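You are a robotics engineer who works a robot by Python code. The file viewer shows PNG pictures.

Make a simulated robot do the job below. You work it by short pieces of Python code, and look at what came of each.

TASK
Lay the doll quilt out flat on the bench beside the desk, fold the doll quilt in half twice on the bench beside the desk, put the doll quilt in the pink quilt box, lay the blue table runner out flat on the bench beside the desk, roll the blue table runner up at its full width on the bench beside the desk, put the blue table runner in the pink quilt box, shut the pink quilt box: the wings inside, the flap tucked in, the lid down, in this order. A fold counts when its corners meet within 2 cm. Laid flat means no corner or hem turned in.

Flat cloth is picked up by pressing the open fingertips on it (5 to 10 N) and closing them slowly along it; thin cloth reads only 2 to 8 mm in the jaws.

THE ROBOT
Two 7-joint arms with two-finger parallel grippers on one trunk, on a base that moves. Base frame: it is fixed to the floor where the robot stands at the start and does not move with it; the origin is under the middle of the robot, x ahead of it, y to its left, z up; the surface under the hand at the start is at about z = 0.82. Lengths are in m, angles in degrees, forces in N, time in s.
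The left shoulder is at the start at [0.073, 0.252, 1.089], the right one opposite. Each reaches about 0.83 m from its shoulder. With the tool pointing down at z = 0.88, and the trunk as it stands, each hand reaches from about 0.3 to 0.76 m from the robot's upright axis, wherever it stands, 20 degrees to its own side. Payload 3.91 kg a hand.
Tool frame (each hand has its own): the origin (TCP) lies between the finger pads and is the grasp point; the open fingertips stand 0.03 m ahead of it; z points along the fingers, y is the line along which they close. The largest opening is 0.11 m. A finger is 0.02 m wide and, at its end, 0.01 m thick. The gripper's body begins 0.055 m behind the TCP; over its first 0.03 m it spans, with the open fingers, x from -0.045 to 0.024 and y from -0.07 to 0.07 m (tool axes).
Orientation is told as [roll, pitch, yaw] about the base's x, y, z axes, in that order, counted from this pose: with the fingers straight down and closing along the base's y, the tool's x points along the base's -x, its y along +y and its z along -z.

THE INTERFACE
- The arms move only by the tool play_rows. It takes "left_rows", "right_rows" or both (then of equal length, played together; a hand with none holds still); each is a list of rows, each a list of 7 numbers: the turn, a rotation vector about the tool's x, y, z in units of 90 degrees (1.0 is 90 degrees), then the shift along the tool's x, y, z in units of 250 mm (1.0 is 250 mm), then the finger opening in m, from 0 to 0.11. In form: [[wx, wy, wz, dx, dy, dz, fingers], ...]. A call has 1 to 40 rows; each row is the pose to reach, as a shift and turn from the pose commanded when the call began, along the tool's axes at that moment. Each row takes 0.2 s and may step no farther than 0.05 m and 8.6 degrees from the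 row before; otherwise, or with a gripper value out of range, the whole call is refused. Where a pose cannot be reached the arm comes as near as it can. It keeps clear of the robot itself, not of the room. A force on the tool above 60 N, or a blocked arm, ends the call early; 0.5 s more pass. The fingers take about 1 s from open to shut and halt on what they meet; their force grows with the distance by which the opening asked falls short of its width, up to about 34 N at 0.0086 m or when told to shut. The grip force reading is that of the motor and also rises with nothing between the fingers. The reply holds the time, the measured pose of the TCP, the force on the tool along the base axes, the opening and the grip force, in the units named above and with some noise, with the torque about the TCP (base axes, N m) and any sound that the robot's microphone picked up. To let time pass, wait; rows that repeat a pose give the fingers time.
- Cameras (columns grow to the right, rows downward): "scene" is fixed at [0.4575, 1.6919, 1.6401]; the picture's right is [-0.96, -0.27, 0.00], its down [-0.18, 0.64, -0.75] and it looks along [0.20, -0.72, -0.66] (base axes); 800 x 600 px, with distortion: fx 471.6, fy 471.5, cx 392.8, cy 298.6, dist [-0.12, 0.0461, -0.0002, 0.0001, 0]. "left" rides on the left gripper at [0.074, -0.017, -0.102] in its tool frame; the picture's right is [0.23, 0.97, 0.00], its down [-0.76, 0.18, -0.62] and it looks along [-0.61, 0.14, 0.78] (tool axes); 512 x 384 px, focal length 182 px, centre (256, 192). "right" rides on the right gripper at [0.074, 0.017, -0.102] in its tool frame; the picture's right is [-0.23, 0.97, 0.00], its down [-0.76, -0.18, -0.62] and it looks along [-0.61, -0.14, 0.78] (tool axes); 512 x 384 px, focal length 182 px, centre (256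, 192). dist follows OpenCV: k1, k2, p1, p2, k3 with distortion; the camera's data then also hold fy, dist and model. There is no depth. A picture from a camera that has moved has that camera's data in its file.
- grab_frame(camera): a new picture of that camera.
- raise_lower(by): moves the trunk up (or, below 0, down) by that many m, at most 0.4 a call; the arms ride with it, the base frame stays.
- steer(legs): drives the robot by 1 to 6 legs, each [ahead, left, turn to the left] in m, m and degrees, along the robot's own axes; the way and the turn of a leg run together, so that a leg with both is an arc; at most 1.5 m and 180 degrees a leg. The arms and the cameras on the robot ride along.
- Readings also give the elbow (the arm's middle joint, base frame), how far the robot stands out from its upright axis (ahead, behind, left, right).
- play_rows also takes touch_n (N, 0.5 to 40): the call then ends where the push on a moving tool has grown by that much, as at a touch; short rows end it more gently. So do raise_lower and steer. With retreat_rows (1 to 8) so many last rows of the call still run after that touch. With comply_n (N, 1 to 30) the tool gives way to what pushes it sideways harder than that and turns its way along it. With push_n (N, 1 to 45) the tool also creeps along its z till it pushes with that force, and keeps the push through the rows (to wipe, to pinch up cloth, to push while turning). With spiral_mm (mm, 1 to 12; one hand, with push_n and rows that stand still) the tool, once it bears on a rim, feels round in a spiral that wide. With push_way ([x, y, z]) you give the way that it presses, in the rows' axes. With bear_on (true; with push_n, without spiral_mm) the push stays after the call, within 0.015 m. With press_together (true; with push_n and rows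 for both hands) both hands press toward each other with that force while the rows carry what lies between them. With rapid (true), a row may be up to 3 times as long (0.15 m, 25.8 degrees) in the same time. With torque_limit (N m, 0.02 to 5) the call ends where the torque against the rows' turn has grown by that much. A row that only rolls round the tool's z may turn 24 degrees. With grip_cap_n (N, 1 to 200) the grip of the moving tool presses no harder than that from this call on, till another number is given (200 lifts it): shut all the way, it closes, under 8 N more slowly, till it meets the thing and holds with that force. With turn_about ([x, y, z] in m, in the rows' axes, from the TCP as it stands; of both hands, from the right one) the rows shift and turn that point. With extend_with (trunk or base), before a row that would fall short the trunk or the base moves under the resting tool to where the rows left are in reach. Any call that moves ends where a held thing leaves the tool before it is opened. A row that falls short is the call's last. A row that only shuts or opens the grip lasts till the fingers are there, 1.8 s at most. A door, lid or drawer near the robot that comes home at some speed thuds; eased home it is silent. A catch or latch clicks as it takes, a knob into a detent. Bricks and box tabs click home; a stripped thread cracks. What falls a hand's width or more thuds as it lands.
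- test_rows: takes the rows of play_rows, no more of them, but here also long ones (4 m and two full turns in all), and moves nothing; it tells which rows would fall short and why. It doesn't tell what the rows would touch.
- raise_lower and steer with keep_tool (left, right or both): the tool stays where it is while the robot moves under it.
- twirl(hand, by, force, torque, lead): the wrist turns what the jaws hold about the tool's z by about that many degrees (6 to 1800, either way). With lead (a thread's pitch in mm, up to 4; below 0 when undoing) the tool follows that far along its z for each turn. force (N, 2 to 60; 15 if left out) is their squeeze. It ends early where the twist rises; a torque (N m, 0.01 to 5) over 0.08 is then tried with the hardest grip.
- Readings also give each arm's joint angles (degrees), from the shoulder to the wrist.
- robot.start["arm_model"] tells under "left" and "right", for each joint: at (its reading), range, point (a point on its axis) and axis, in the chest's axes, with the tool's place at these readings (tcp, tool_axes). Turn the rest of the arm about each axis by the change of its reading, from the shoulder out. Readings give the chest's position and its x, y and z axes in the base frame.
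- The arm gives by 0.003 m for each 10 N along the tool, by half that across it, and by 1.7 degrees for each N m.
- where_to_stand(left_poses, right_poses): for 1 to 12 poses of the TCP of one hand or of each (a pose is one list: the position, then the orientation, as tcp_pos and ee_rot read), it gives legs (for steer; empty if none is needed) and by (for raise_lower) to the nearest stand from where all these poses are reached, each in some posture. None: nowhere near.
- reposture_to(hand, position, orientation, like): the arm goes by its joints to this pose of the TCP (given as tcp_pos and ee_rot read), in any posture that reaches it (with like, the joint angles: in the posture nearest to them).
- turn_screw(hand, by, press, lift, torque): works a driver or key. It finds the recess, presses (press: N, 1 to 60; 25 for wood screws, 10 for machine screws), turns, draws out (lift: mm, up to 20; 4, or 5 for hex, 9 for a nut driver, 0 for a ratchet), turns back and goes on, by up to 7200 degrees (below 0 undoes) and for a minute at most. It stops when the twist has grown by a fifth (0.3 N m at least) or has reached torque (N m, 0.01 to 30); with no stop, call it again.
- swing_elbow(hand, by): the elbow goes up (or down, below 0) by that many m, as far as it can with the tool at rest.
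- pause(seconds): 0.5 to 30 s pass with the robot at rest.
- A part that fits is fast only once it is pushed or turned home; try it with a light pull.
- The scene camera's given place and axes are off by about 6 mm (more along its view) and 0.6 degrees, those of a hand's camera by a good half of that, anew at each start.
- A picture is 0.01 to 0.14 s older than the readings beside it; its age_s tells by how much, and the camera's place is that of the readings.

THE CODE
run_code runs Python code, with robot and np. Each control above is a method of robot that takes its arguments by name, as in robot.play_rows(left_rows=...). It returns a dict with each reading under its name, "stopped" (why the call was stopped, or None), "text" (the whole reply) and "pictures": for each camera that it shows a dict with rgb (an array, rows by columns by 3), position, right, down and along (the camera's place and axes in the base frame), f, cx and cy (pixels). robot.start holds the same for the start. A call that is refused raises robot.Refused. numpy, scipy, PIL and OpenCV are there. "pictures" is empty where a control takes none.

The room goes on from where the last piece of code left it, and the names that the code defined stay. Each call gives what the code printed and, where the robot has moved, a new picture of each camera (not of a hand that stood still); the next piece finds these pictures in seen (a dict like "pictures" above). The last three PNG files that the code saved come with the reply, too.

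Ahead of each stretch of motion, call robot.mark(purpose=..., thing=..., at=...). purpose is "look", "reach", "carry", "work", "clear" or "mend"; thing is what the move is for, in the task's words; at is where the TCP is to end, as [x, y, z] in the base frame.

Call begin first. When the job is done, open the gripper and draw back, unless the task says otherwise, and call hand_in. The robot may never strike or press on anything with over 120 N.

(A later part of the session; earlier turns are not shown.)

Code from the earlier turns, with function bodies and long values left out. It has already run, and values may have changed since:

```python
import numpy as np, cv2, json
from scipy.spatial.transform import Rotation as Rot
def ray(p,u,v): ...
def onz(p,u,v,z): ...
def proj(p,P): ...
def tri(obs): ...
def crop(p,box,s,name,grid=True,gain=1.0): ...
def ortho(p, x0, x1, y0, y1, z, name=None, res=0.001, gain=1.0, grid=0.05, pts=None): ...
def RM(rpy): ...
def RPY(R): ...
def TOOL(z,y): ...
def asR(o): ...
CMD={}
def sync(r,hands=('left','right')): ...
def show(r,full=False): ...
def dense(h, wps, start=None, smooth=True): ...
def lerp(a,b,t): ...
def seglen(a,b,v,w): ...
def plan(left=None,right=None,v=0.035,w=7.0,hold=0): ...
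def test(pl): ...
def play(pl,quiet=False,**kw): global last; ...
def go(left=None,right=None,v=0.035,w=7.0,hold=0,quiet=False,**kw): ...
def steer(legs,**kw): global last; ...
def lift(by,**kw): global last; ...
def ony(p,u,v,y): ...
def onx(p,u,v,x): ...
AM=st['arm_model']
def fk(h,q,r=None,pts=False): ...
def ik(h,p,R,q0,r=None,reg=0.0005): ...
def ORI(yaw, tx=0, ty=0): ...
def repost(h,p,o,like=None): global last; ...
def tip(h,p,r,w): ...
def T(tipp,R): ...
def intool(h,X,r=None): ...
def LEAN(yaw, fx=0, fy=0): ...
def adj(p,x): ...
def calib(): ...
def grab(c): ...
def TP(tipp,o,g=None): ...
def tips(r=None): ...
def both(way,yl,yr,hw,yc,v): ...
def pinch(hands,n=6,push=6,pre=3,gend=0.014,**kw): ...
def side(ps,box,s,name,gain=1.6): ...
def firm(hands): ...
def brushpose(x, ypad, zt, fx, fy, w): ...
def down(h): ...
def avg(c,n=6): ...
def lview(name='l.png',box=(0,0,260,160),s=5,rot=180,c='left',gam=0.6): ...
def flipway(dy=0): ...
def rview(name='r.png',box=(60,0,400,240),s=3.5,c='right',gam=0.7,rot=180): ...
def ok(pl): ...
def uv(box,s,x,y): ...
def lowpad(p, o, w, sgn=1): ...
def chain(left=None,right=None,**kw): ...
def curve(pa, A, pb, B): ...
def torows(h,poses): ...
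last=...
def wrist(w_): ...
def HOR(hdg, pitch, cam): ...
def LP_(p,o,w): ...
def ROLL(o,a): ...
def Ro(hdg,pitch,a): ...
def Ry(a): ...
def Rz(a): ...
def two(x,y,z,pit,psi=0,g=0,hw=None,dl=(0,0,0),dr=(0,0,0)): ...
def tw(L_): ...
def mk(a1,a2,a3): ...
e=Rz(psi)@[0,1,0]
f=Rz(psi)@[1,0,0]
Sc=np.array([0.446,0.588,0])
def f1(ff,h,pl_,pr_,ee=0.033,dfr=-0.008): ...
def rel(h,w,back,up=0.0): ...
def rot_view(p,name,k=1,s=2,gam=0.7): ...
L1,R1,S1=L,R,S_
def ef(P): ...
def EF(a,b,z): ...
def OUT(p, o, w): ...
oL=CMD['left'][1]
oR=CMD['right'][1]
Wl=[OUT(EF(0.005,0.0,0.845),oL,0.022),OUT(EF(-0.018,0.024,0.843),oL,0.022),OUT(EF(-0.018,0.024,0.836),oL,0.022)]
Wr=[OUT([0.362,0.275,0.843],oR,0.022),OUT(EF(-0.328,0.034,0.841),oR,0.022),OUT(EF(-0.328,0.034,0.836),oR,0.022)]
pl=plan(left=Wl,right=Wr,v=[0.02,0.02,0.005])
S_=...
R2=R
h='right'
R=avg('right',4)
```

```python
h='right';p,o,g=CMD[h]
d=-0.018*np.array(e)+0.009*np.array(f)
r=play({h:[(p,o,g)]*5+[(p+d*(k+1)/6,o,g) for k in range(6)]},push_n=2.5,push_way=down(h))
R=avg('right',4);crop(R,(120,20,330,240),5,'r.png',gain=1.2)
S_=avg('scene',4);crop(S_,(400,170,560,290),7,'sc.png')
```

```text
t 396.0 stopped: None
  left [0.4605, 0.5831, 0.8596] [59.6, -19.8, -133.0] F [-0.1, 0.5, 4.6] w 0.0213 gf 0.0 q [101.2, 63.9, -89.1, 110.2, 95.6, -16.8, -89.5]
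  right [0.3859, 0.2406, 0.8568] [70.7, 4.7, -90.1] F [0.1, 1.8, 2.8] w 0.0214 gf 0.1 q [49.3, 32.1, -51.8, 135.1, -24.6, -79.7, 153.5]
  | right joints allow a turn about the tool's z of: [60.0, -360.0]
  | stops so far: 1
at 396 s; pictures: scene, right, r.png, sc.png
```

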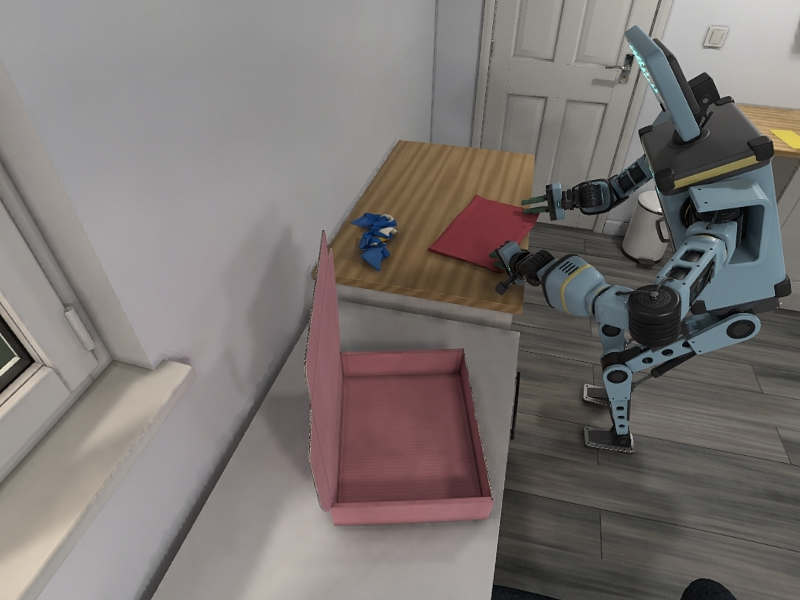

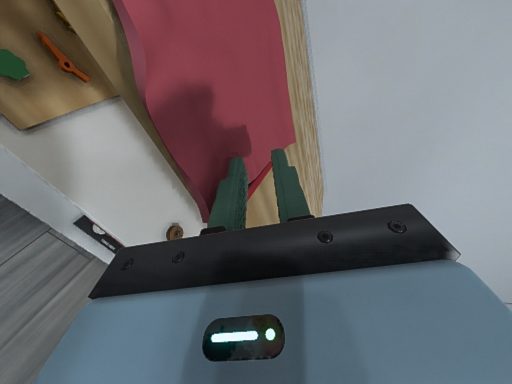

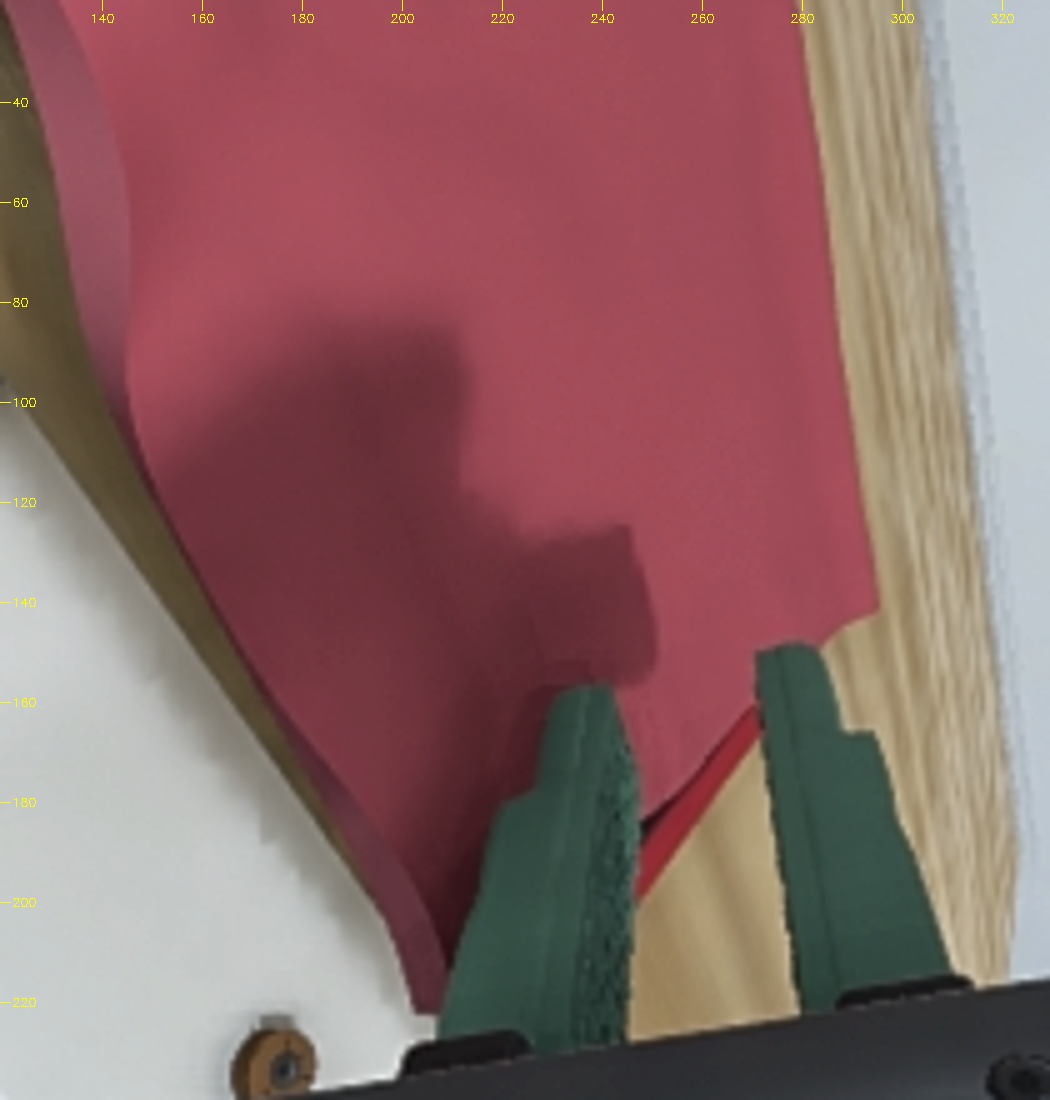

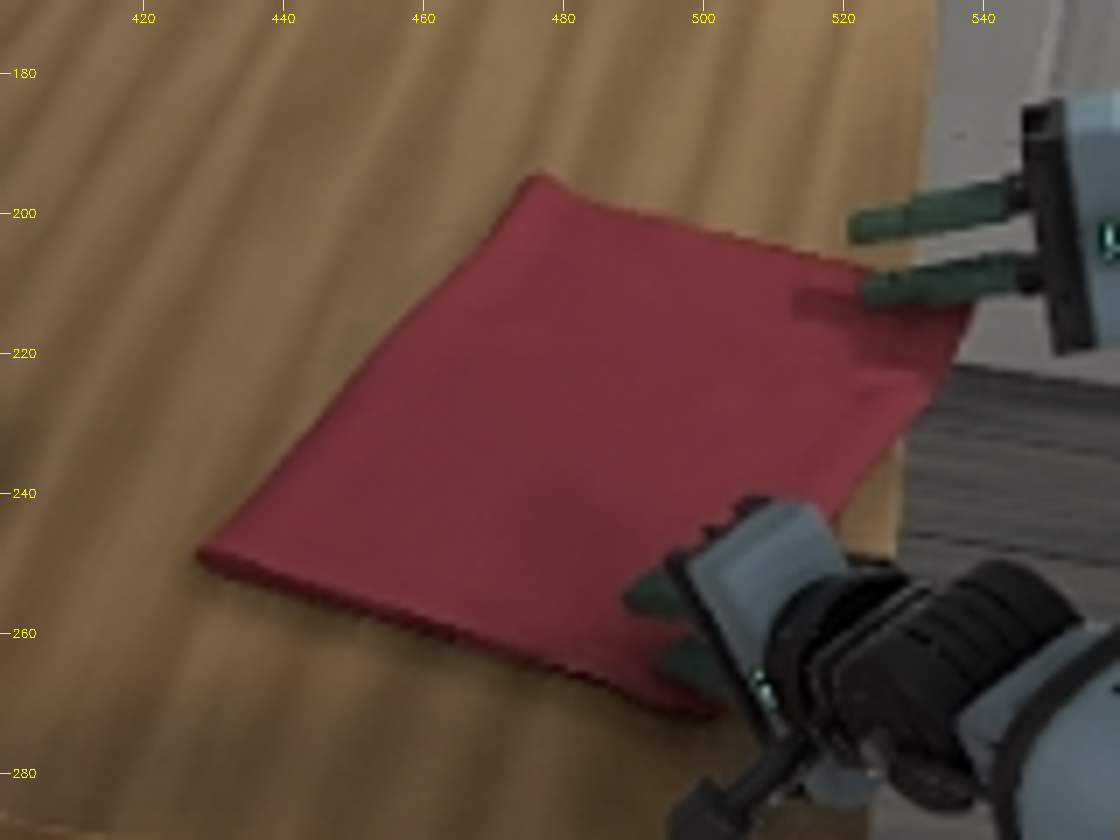

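```python
R3=R
for nm,px,z in [('low',(248,198),.826),('low',(260,181.5),.826),('low',(270,167),.826),('top',(249,183.5),.831),('top',(258,176),.832),('top',(270,161),.833),('top',(285,148),.833),('crease',(295,141.5),.84),('Kbot',(202,222),.822),('Kbot',(202,222),.826),('hem',(185,186),.824),('hem',(160,135),.824)]:
    P=onz(R3,*px,z);print(nm,P.round(4),ef(P))
print({h:AM[h]['range'] for h in AM})
def stand(x,y,hd,r=None,dz=0):
    r=r or last;bx,by,bh=r['robot x, y, heading'];Q=Rz(hd-bh)
    c=Q@(np.array(r['chest position'])-[bx,by,0])+[x,y,dz]
    return {'chest position':c,'chest axes':np.array(r['chest axes'])@Q.T}
def RF(a): return Rot.from_rotvec(-np.array(f)*a,degrees=True).as_matrix()   # folding sense: -e -> up -> +e
print(RF(90)@-np.array(e))
def nearpose(a,rel_h=13,pit0=5,pit1=27,E0=-0.355,E1=-0.01,H=0.13):
    s=a/180;o0=HOR(-13.3+rel_h,0,'L');o=RF(a)@o0
    pit=pit0+(pit1-pit0)*s**0.7
    o=Rot.from_rotvec(np.array(e)*pit,degrees=True).as_matrix()@o
    c=(E0+E1)/2;r_=(E1-E0)/2
    return TP(EF(c-r_*np.cos(np.radians(a)),0.02,0.826+0.022*s+H*np.sin(np.radians(a))),o)
def farpose(a,l0=20,l1=-55,yaw=0,lf=10,E0=-0.35,E1=-0.015,H=0.13):
    s=a/180;o0=RM([0,0,-13.3+90+yaw]);l=l0+(l1-l0)*s
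    o=Rot.from_rotvec(np.array(e)*-lf,degrees=True).as_matrix()@Rot.from_rotvec(np.array(f)*l,degrees=True).as_matrix()@o0
    c=(E0+E1)/2;r_=(E1-E0)/2
    return TP(EF(c-r_*np.cos(np.radians(a)),0.215,0.826+0.03*s+H*np.sin(np.radians(a))),o)
for a in(0,90,180): print(a,nearpose(a)[1].T.round(2).tolist(),farpose(a)[1].T.round(2).tolist())
```

```text
low [0.4157 0.2033 0.826 ] [-0.3814  0.059 ]
low [0.4498 0.1978 0.826 ] [-0.3788  0.0935]
low [0.4878 0.1926 0.826 ] [-0.3752  0.1316]
top [0.4199 0.2181 0.831 ] [-0.366   0.0597]
top [0.4395 0.2127 0.832 ] [-0.3667  0.08  ]
top [0.4777 0.2072 0.833 ] [-0.3633  0.1185]
top [0.5449 0.1885 0.833 ] [-0.366   0.1882]
crease [0.5831 0.1791 0.84  ] [-0.3664  0.2275]
Kbot [0.3594 0.2316 0.822 ] [-0.3668 -0.0023]
Kbot [0.3566 0.235  0.826 ] [-0.3641 -0.0057]
hem [0.3632 0.2612 0.824 ] [-0.3371 -0.0054]
hem [0.3684 0.2927 0.824 ] [-0.3053 -0.0076]
{'left': [[-66.0, 170.0], [-23.0, 147.0], [-147.0, 147.0], [2.0, 144.0], [-164.0, 164.0], [-115.0, 115.0], [-172.0, 172.0]], 'right': [[-66.0, 170.0], [-23.0, 147.0], [-147.0, 147.0], [2.0, 144.0], [-164.0, 164.0], [-115.0, 115.0], [-172.0, 172.0]]}
[-0. -0.  1.]
0 [[0.01, 1.0, 0.02], [0.08, -0.02, 1.0], [1.0, -0.0, -0.08]] [[-0.16, -0.93, -0.34], [-0.96, 0.23, -0.17], [0.24, 0.3, -0.93]]
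90 [[-0.51, 0.12, -0.85], [0.23, 0.97, 0.0], [0.83, -0.2, -0.52]] [[-0.27, -0.92, 0.3], [-0.96, 0.23, -0.17], [0.09, -0.33, -0.94]]
180 [[-0.42, -0.9, 0.1], [-0.44, 0.1, -0.89], [0.79, -0.42, -0.44]] [[-0.27, -0.53, 0.81], [-0.96, 0.23, -0.17], [-0.09, -0.82, -0.56]]
at 396 s; pictures: none, as the robot has not moved
```

```python
h='right';p,o,g=CMD[h]
d=-0.009*np.array(e)
r=play({h:[(p+d*(k+1)/4,o,g) for k in range(4)]+[(p+d,o,g)]},push_n=2.5,push_way=down(h))
R=avg('right',4);crop(R,(120,20,330,240),5,'r.png',gain=1.2)
L=avg('left',4);crop(L,(170,20,390,220),5,'l.png',gain=1.5)
S_=avg('scene',4);crop(S_,(400,170,560,290),7,'sc.png')
```

```text
t 397.2 stopped: None
  left [0.4605, 0.583, 0.8593] [59.7, -19.7, -133.0] F [-1.0, 0.2, 5.8] w 0.0214 gf 0.0 q [101.2, 63.9, -89.1, 110.2, 95.5, -16.8, -89.4]
  right [0.3852, 0.2316, 0.8568] [70.8, 4.7, -90.2] F [1.1, 1.7, 2.1] w 0.0215 gf 0.0 q [48.4, 33.6, -50.8, 135.9, -24.1, -78.9, 153.8]
  | right joints allow a turn about the tool's z of: [70.0, -360.0]
  | stops so far: 1
at 397 s; pictures: scene, right, r.png, l.png, sc.png
```

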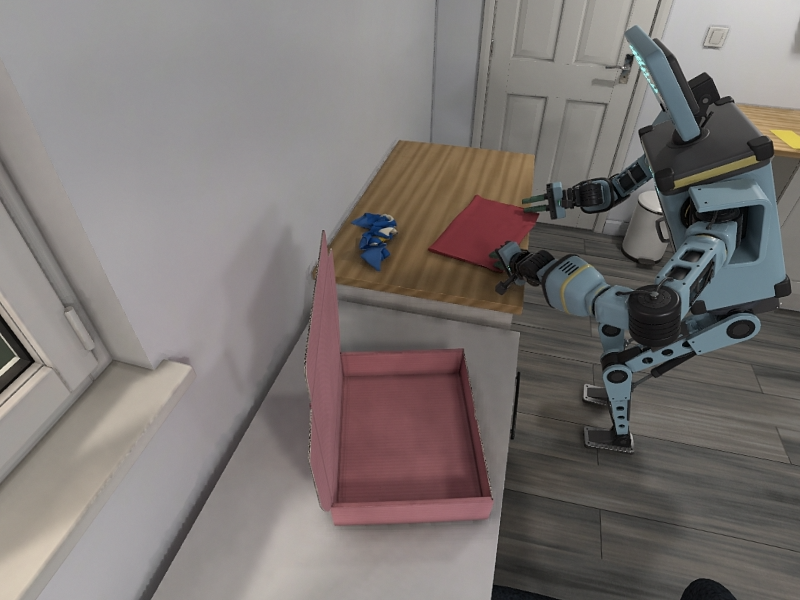

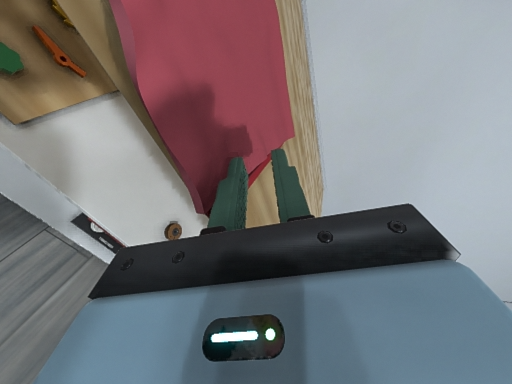

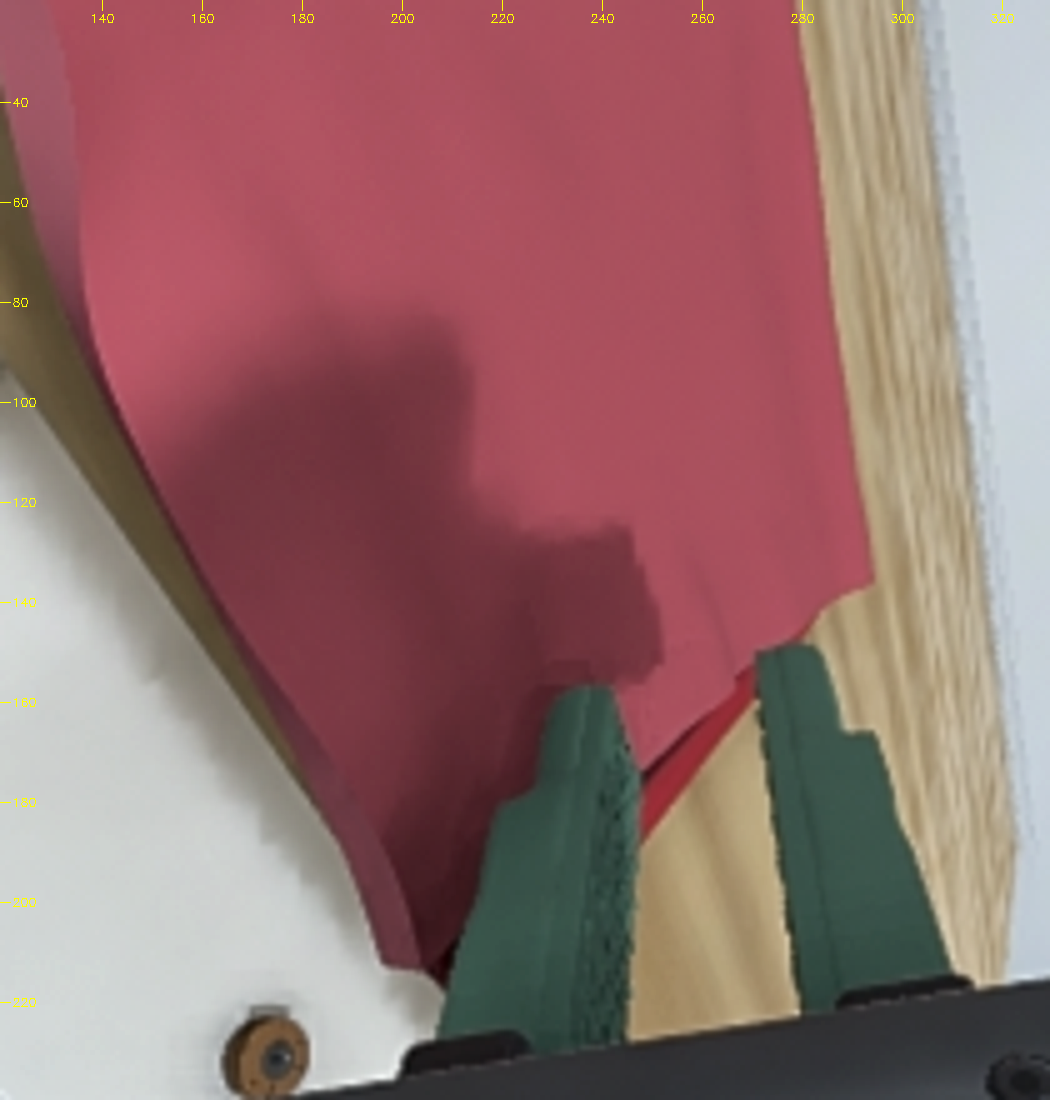

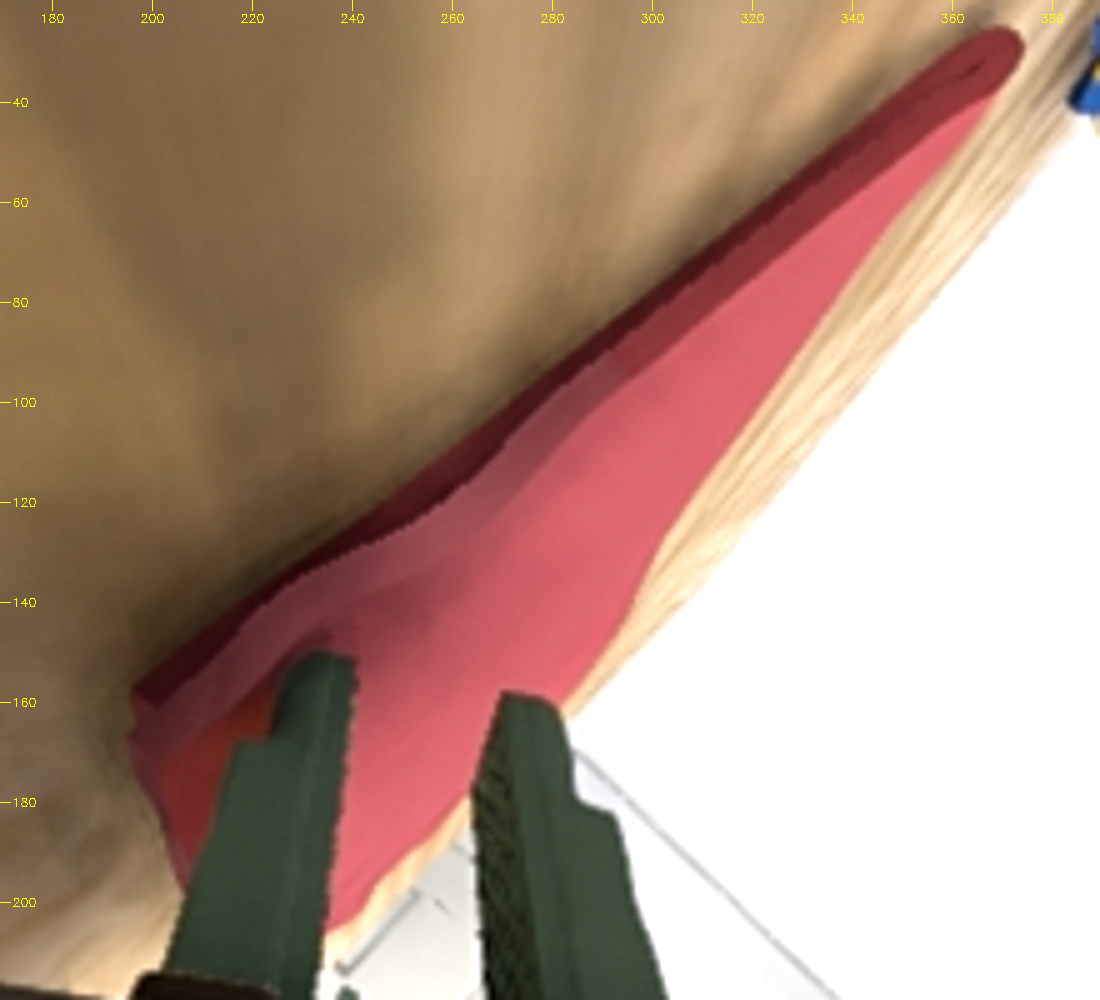

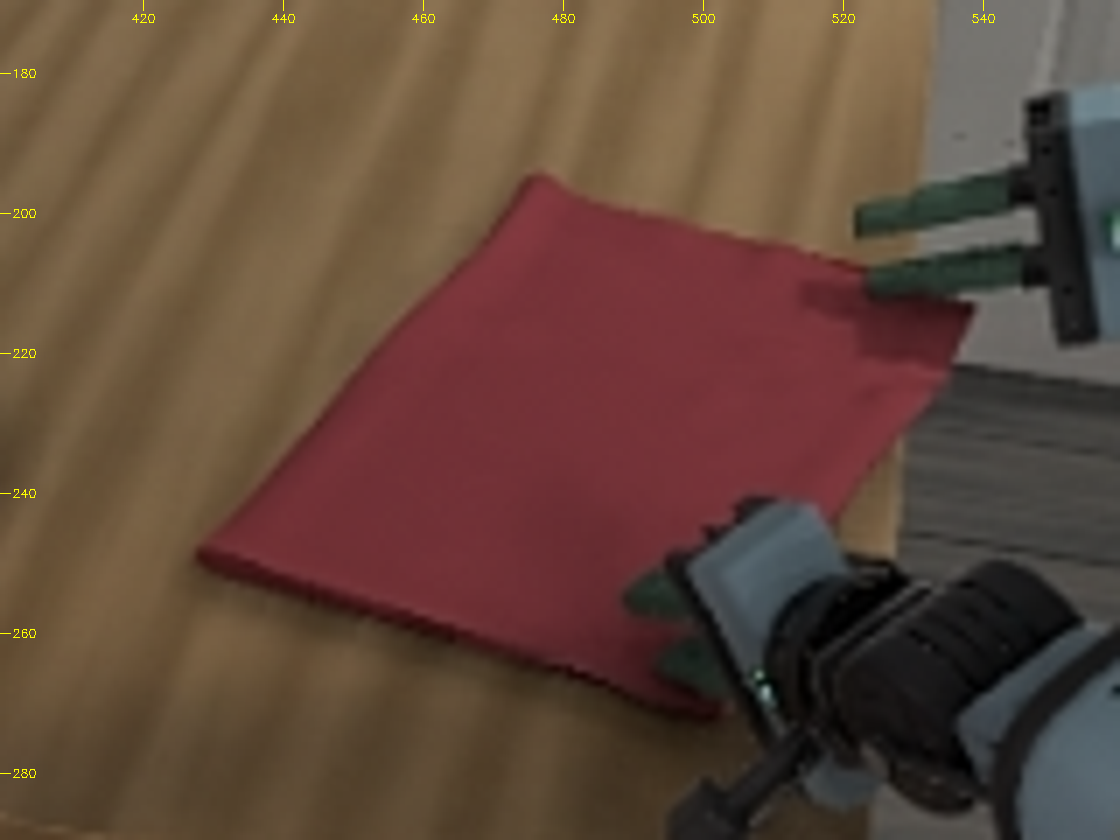

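```python
def solve(h,Ws,st,q0):
    out=[];q=np.array(q0,float)
    for w_ in Ws:
        q,er=ik(h,w_[0],w_[1],q,st);rg=np.array(AM[h]['range'])
        out.append((q,er,float(np.min(np.minimum(q-rg[:,0],rg[:,1]-q)))))
    return out
qL=last['left_joint angles'];qR=last['right_joint angles']
import itertools
for hd,x,y in [(-15,-0.1,0.35),(-25,-0.08,0.42),(-35,-0.05,0.48),(-35,-0.02,0.5),(-45,0.0,0.55),(-45,0.02,0.5)]:
    st=stand(x,y,hd);print('stand',x,y,hd)
    for q,er,m in solve('right',[nearpose(a) for a in(0,30,60,90)],st,qR): print('   R',q,er,round(m))
    for yaw in(0,180):
        for q,er,m in solve('left',[farpose(a,l0=10,yaw=yaw,lf=0) for a in(0,45,90)],st,[90,50,-60,70,30,-50,0]): print('   L',yaw,q,er,round(m))
```

```text
stand -0.1 0.35 -15
   R [ 50.4  18.2 -68.3 118.4 -49.6 -63.8 159.4] 0.0 13
   R [ 67.3  10.8 -70.1 126.  -24.3 -89.9 120.3] 0.0 18
   R [  83.6   -5.1  -71.1  115.4   -9.7 -108.8   94.9] 0.0 6
   R [ 100.3  -21.   -76.4   91.6    6.6 -113.    79.1] 0.0 2
   L 0 [115.2 -18.5 -69.3  10.7  57.9 -89.  119.9] 1.913 4
   L 0 [119.2  -1.9 -59.3  29.5  67.4 -99.9 120.4] 0.0 15
   L 0 [ 115.3   18.7  -48.1   45.    77.6 -104.1  115.7] 0.0 11
   L 180 [115.4 -18.4 -72.3  10.7  60.9 -88.8 -60. ] 1.91 5
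   L 180 [119.9  -1.6 -62.3  29.5  70.4 -99.2 -59.3] 0.0 16
   L 180 [ 116.2   19.5  -51.3   45.    80.5 -102.9  -64. ] 0.0 12
stand -0.08 0.42 -25
   R [ 51.4  21.8 -66.6 119.2 -42.7 -52.6 157.4] 0.0 15
   R [ 71.2  15.9 -71.7 127.8 -15.6 -81.4 121. ] 0.0 16
   R [  88.3   -0.4  -74.4  119.9   -0.3 -102.7   97.5] 0.0 12
   R [ 100.6  -18.4  -78.1   99.8   10.2 -110.    77.5] 0.0 5
   L 0 [114.4 -14.9 -59.3  10.7  48.8 -93.1 125.3] 0.907 8
   L 0 [ 111.2    7.   -47.9   48.4   58.3 -107.5  133.6] 0.0 8
   L 0 [ 104.3   26.   -33.4   65.4   70.3 -110.7  130.1] 0.0 4
   L 180 [114.8 -14.7 -63.7  10.8  53.3 -92.8 -54.4] 0.903 8
   L 180 [ 112.7    8.2  -52.4   48.4   62.8 -105.8  -45.4] 0.0 9
   L 180 [ 106.    28.1  -38.5   65.4   74.7 -108.1  -49.1] 0.0 7
stand -0.05 0.48 -35
   R [ 53.4  24.1 -65.9 118.6 -35.1 -42.  154.3] 0.0 18
   R [ 76.   19.9 -74.2 128.1  -7.9 -72.  121.6] 0.0 16
   R [ 93.8   3.5 -78.2 123.2   7.8 -94.9 100.2] 0.0 20
   R [ 106.3  -15.6  -82.3  106.7   18.8 -104.8   81.3] 0.0 7
   L 0 [ 105.9   -5.6  -41.1   30.2   31.3 -105.8  134.8] 0.0 9
   L 0 [ 105.1   15.2  -42.7   63.4   57.1 -113.   145.3] 0.0 2
   L 0 [  96.3   34.6  -27.3   81.8   72.4 -113.   143.3] 0.0 2
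   L 180 [ 109.6   -2.4  -59.6   30.3   51.  -102.4  -41.2] 0.0 13
   L 180 [ 106.6   16.7  -46.5   63.4   60.8 -111.2  -33.5] 0.0 4
   L 180 [  97.1   35.9  -29.5   81.8   74.2 -111.5  -36.2] 0.0 4
stand -0.02 0.5 -35
   R [ 50.4  30.  -64.2 123.5 -35.6 -40.6 155.3] 0.0 17
   R [ 74.   25.9 -73.3 134.2  -7.8 -71.7 121.5] 0.0 10
   R [ 92.8   8.3 -77.8 130.4   7.9 -97.2 100.3] 0.0 14
   R [ 105.6  -11.6  -82.3  115.1   19.1 -109.    82.5] 0.0 6
   L 0 [ 104.3   -8.3  -39.9   33.1   29.6 -107.9  138.3] 0.0 7
   L 0 [ 104.9   13.6  -45.    66.7   59.  -113.   150.9] 0.0 2
   L 0 [  95.1   33.   -28.1   87.4   73.1 -113.   149.5] 0.0 2
   L 180 [ 108.9   -4.4  -60.4   33.2   51.9 -103.7  -36.6] 0.0 11
   L 180 [ 105.8   14.4  -47.2   66.7   61.2 -111.9  -28.4] 0.0 3
   L 180 [  95.7   33.9  -29.6   87.4   74.3 -112.   -30.2] 0.0 3
stand 0.0 0.55 -45
   R [ 56.9  29.2 -65.8 118.1 -25.7 -30.3 151.7] 0.0 20
   R [ 82.7  27.2 -78.  129.2   0.1 -59.6 123. ] 0.0 15
   R [101.9  11.1 -83.4 128.5  15.9 -83.7 104. ] 0.0 16
   R [115.2  -9.5 -87.2 117.1  27.8 -97.   87.3] 0.0 14
   L 0 [ 100.5    1.9  -41.    45.2   34.4 -113.   147. ] 0.0 2
   L 0 [ 103.4   23.4  -46.1   74.8   64.  -113.   160.3] 0.0 2
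   L 0 [  91.    44.   -26.9   96.7   78.2 -110.1  159.2] 0.0 5
   L 180 [ 106.6    6.9  -61.4   45.3   56.4 -106.9  -26.6] 0.0 8
   L 180 [ 104.4   24.3  -48.2   74.9   65.8 -111.8  -19.1] 0.0 3
   L 180 [  92.3   45.7  -29.7   96.7   80.1 -108.   -20.4] 0.0 7
stand 0.02 0.5 -45
   R [ 52.7  26.9 -69.4 123.  -31.7 -36.5 151. ] 0.0 21
   R [ 76.7  21.4 -78.8 133.9  -5.8 -68.8 120.4] 0.0 10
   R [ 94.9   2.8 -82.3 131.    9.9 -94.6 101.1] 0.0 13
   R [ 107.3  -18.   -85.2  116.7   21.5 -106.9   84. ] 0.0 5
   L 0 [ 100.7   17.9  -60.3   69.1   60.2 -113.   163.6] 0.0 2
   L 0 [ 101.1   33.   -48.4   90.1   72.6 -113.   168.3] 0.0 2
   L 0 [  88.4   56.5  -29.1  106.8   88.4 -104.2  162.8] 0.0 9
   L 180 [ 103.2   19.1  -65.1   69.1   64.6 -110.5  -14.9] 0.0 4
   L 180 [ 103.1   34.4  -51.7   90.1   74.9 -110.8  -11.1] 0.0 4
   L 180 [  91.7   59.4  -34.7  106.8   90.9 -100.6  -17.2] 0.0 14
at 397 s; pictures: none, as the robot has not moved
```

```python
def nearP(E,z,a,hd,pit,F=0.018):
    o=ROLL(HOR(hd,pit,'L'),-a);return TP(EF(E,F,z),o)
def farP(E,z,l,lf=0,yaw=180,F=0.215):
    o0=RM([0,0,-13.3+90+yaw])
    o=Rot.from_rotvec(np.array(e)*-lf,degrees=True).as_matrix()@Rot.from_rotvec(np.array(f)*l,degrees=True).as_matrix()@o0
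    return TP(EF(E,F,z),o)
print((nearP(0,0,90,-13.3,0)[1]-RF(90)@HOR(-13.3,0,'L')).round(3))
NA=[nearP(-0.355,0.826,0,0,5),nearP(-0.33,0.875,45,0,12),nearP(-0.28,0.92,100,0,20)]
FA=[farP(-0.35,0.826,5,5),farP(-0.33,0.875,-15,5),farP(-0.28,0.92,-35,5)]
NB=[nearP(-0.08,0.92,100,0,20),nearP(-0.04,0.89,150,-5,25),nearP(-0.012,0.85,180,-10,27)]
FB=[farP(-0.08,0.92,-35,5),farP(-0.04,0.89,-48,8),farP(-0.015,0.856,-55,10)]
res=[]
for hd in(-20,-30,-40):
  for x in(-0.10,-0.06,-0.02):
    for y in(0.36,0.42,0.48,0.54):
        A=stand(x,y,hd);B=stand(x+0.046,y+0.195,hd)
        o=solve('right',NA,A,qR);o+=solve('right',NB,B,o[-1][0]);o2=solve('left',FA,A,[105,15,-50,60,55,-100,-30]);o2+=solve('left',FB,B,o2[-1][0])
        er=max(t[1] for t in o+o2);mR=min(t[2] for t in o);mL=min(t[2] for t in o2);el=min(t[0][3] for t in o2)
        res.append((er,mR,mL,el,hd,x,y))
for t in res:
    if t[0]<0.05: print(np.round(t,2))
```

```text
[[-0. -0.  0.]
 [-0.  0.  0.]
 [-0. -0. -0.]]
[  0.     6.4   19.    34.6  -20.    -0.1    0.36]
[  0.     7.2   13.1   53.7  -20.    -0.06   0.36]
[  0.    11.2    7.9   23.6  -20.    -0.06   0.42]
[  0.     2.     8.7   66.4  -20.    -0.02   0.36]
[  0.     3.7   14.1   46.9  -20.    -0.02   0.42]
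[  0.     4.3   17.    40.3  -30.    -0.1    0.42]
[  0.     2.     7.6   72.4  -30.    -0.06   0.36]
[  0.     6.2   11.6   56.3  -30.    -0.06   0.42]
[  0.    15.3   15.1   26.9  -30.    -0.06   0.48]
[  0.     2.     4.3   82.1  -30.    -0.02   0.36]
[  0.     7.5    7.6   67.7  -30.    -0.02   0.42]
[  0.     8.2   13.4   47.   -30.    -0.02   0.48]
[  0.     2.    15.7   43.   -40.    -0.1    0.48]
[  0.     2.     6.6   74.2  -40.    -0.06   0.42]
[  0.     3.1   10.7   57.4  -40.    -0.06   0.48]
[  0.    10.6   19.1   26.9  -40.    -0.06   0.54]
[  0.     2.     3.5   83.1  -40.    -0.02   0.42]
[  0.     5.9    6.9   67.9  -40.    -0.02   0.48]
[  0.    14.1   13.3   45.9  -40.    -0.02   0.54]
at 397 s; pictures: none, as the robot has not moved
```

```python
def rebase(W,frm,to):
    # the pose to hold at stand 'to' so that it becomes W at stand 'frm'
    Q=Rz(to[2]-frm[2]);return (Q@(W[0]-[frm[0],frm[1],0])+[to[0],to[1],0],Q@W[1],W[2])
def leg_to(x,y,hd):
    bx,by,bh=last['robot x, y, heading'];d=Rz(-bh)@[x-bx,y-by,0];return [float(d[0]),float(d[1]),float(hd-bh)]
A=(-0.04,0.485,-33);cur=last['robot x, y, heading']
pre=farP(-0.33,0.90,-5,5);pre=(pre[0],pre[1],0.035)
Wp=rebase(pre,A,cur)
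p,o,g=CMD['left'];Wl=[(p+[0,0,0.02],o,g),Wp]
p,o,g=CMD['right'];Wr=[(p+[0,0,0.012],o,g),(p+[-0.01,0,0.022],o,0.03)]
pl=plan(left=Wl,right=Wr,v=[0.01,0.035],w=8)
print(len(pl['left']),Wp[0],leg_to(*A))
if ok(pl):
    robot.mark(purpose='clear',thing='doll quilt',at=[float(x) for x in Wp[0]])
    r=play(pl)
    R=avg('right',4);crop(R,(120,20,330,240),5,'r.png',gain=1.2)
    L=avg('left',4);rot_view(L,'l.png',0)
    S_=avg('scene',4);crop(S_,(400,170,560,290),7,'sc.png')
```

```text
12 [0.5631 0.4933 0.9298] [0.058699999999999995, 0.10619999999999996, -33.0]
every row is in reach
t 400.2 stopped: None
  left [0.5641, 0.4934, 0.927] [5.0, -4.8, -70.5] F [0.2, -0.6, 1.0] w 0.0345 gf 0.1 q [124.6, 16.2, -91.4, 61.1, 91.1, -85.0, -25.4]
  right [0.3743, 0.2311, 0.8789] [70.5, 4.6, -90.3] F [-0.5, 0.3, -0.7] w 0.0298 gf 0.0 q [46.3, 31.1, -47.3, 139.5, -23.4, -81.5, 148.4]
  | left joints allow a turn about the tool's z of: [140.0, -200.0]
  | right joints allow a turn about the tool's z of: [70.0, -360.0]
  | stops so far: 1
at 400 s; pictures: scene, right, left, r.png, l.png, sc.png
```

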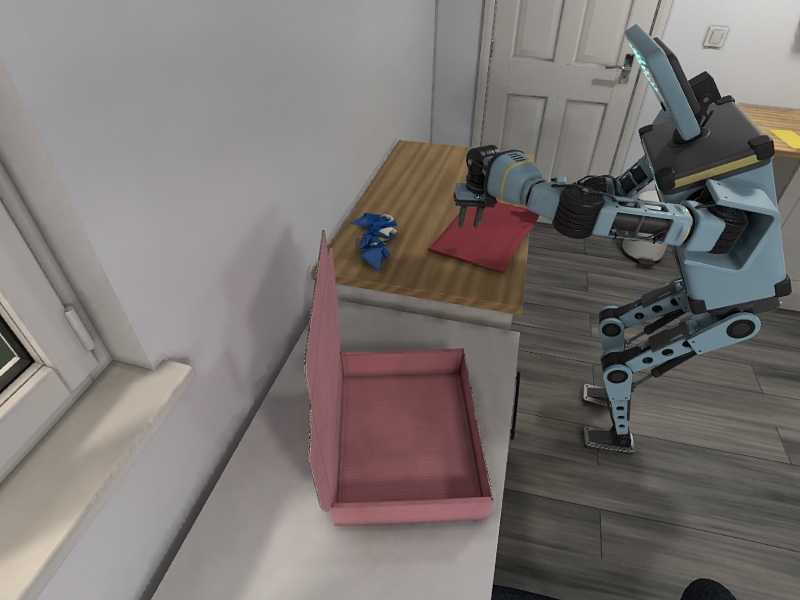

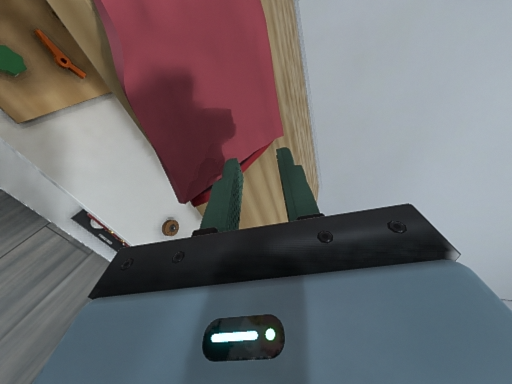

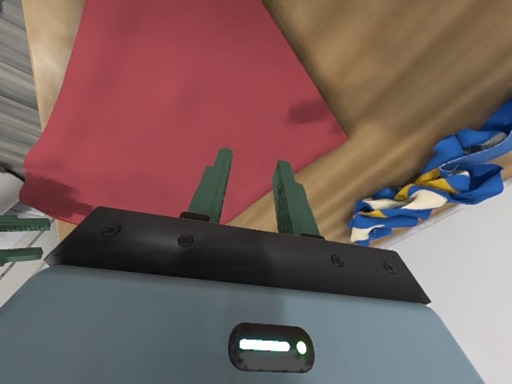

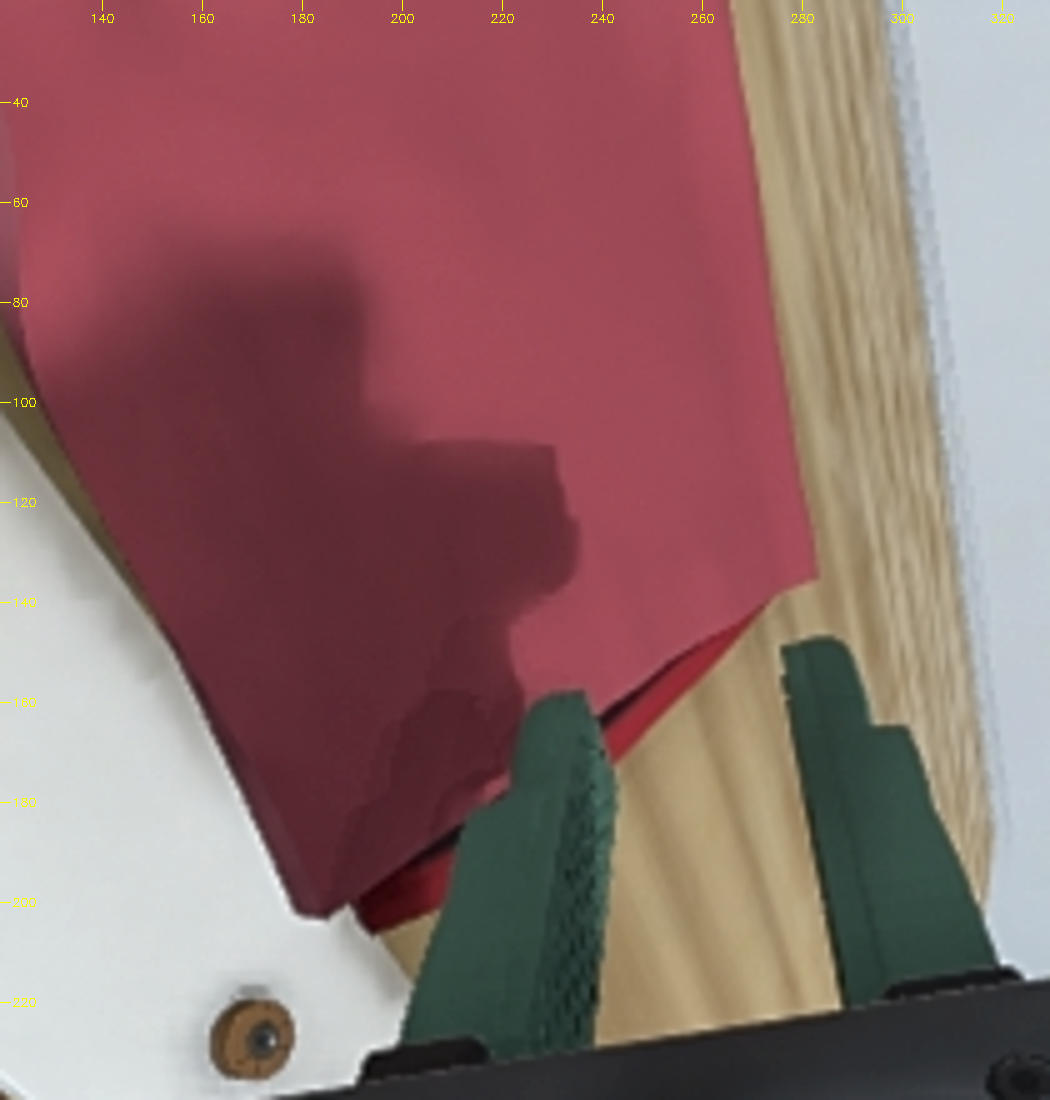

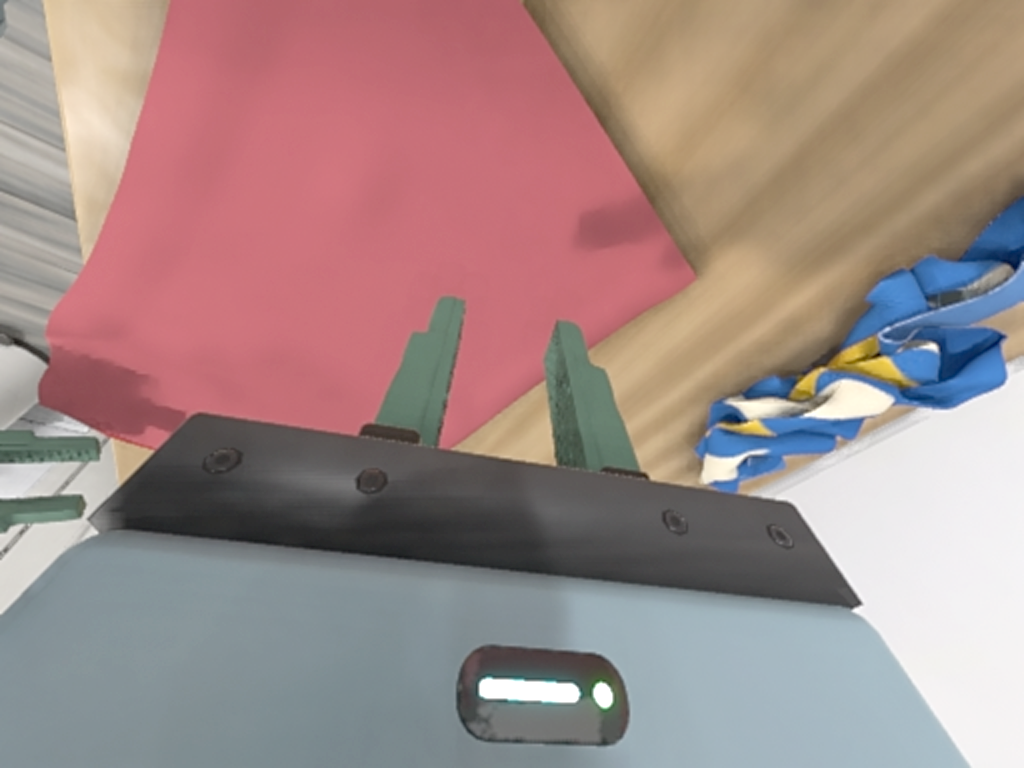

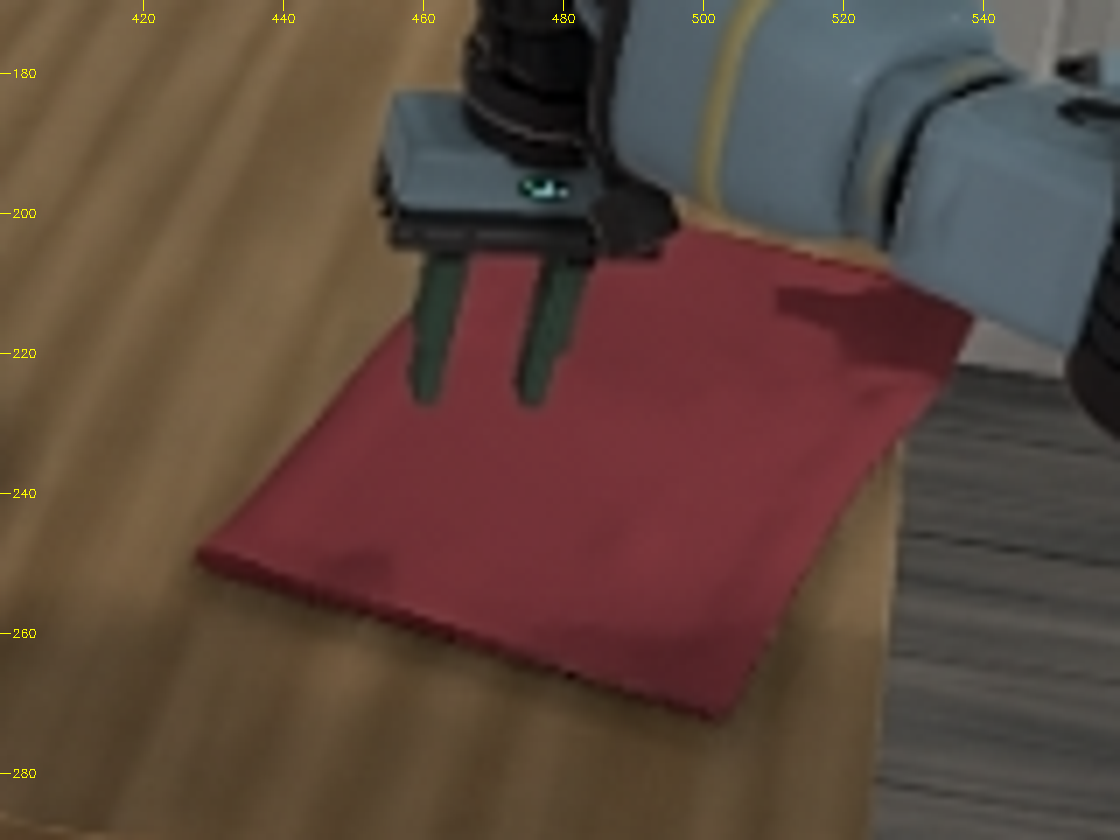

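```python
R4=R;L4=L;S4=S_
robot.mark(purpose='reach',thing='doll quilt',at=[0.35,0.235,0.83])
r=steer([leg_to(*A)],keep_tool='right')
oN=HOR(0,5,'L')
Wr=[LP_([0.348,0.232,0.845],HOR(0,15,'L'),0.035),LP_([0.342,0.236,0.810],oN,0.04)]
Wl=[farP(-0.345,0.87,0,4)[:2]+(0.035,)]
pl=plan(left=Wl,right=Wr,v=0.02)
if ok(pl):
    r=play(pl)
    R=avg('right',4);crop(R,(190,60,370,240),6,'r.png',gain=1.2)
    L=avg('left',4);crop(L,(150,60,360,240),5,'l.png',gain=1.2)
```

```text
t 405.5 stopped: None
  left [0.6025, 0.1987, 0.9275] [5.0, -4.8, -103.6] F [0.3, -0.5, -1.2] w 0.0345 gf 0.0 q [125.8, 16.3, -92.9, 61.5, 92.4, -84.3, -25.2]
  right [0.3754, 0.2309, 0.8784] [70.5, 4.7, -90.4] F [0.1, -1.0, -0.6] w 0.0298 gf 0.0 q [58.1, 22.6, -59.9, 132.2, -6.3, -65.7, 137.3]
  | stops so far: 1
[-0.012, 0.4656, -33.0] [0.714, 0.307, 0.387, 0.43]
every row is in reach
t 407.1 stopped: None
  left [0.5746, 0.2042, 0.8983] [3.7, -0.1, -103.1] F [0.8, -0.5, -0.6] w 0.0345 gf 0.0 q [124.3, 15.5, -94.9, 66.2, 91.0, -86.3, -19.6]
  right [0.3127, 0.2365, 0.834] [85.3, 0.0, -90.2] F [0.0, 0.5, -1.1] w 0.0402 gf 0.1 q [37.7, 30.5, -61.0, 132.1, -41.6, -42.6, 148.8]
  | left joints allow a turn about the tool's z of: [150.0, -190.0]
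  | right joints allow a turn about the tool's z of: [100.0, -360.0]
  | stops so far: 1
at 407 s; pictures: scene, right, left, r.png, l.png
```

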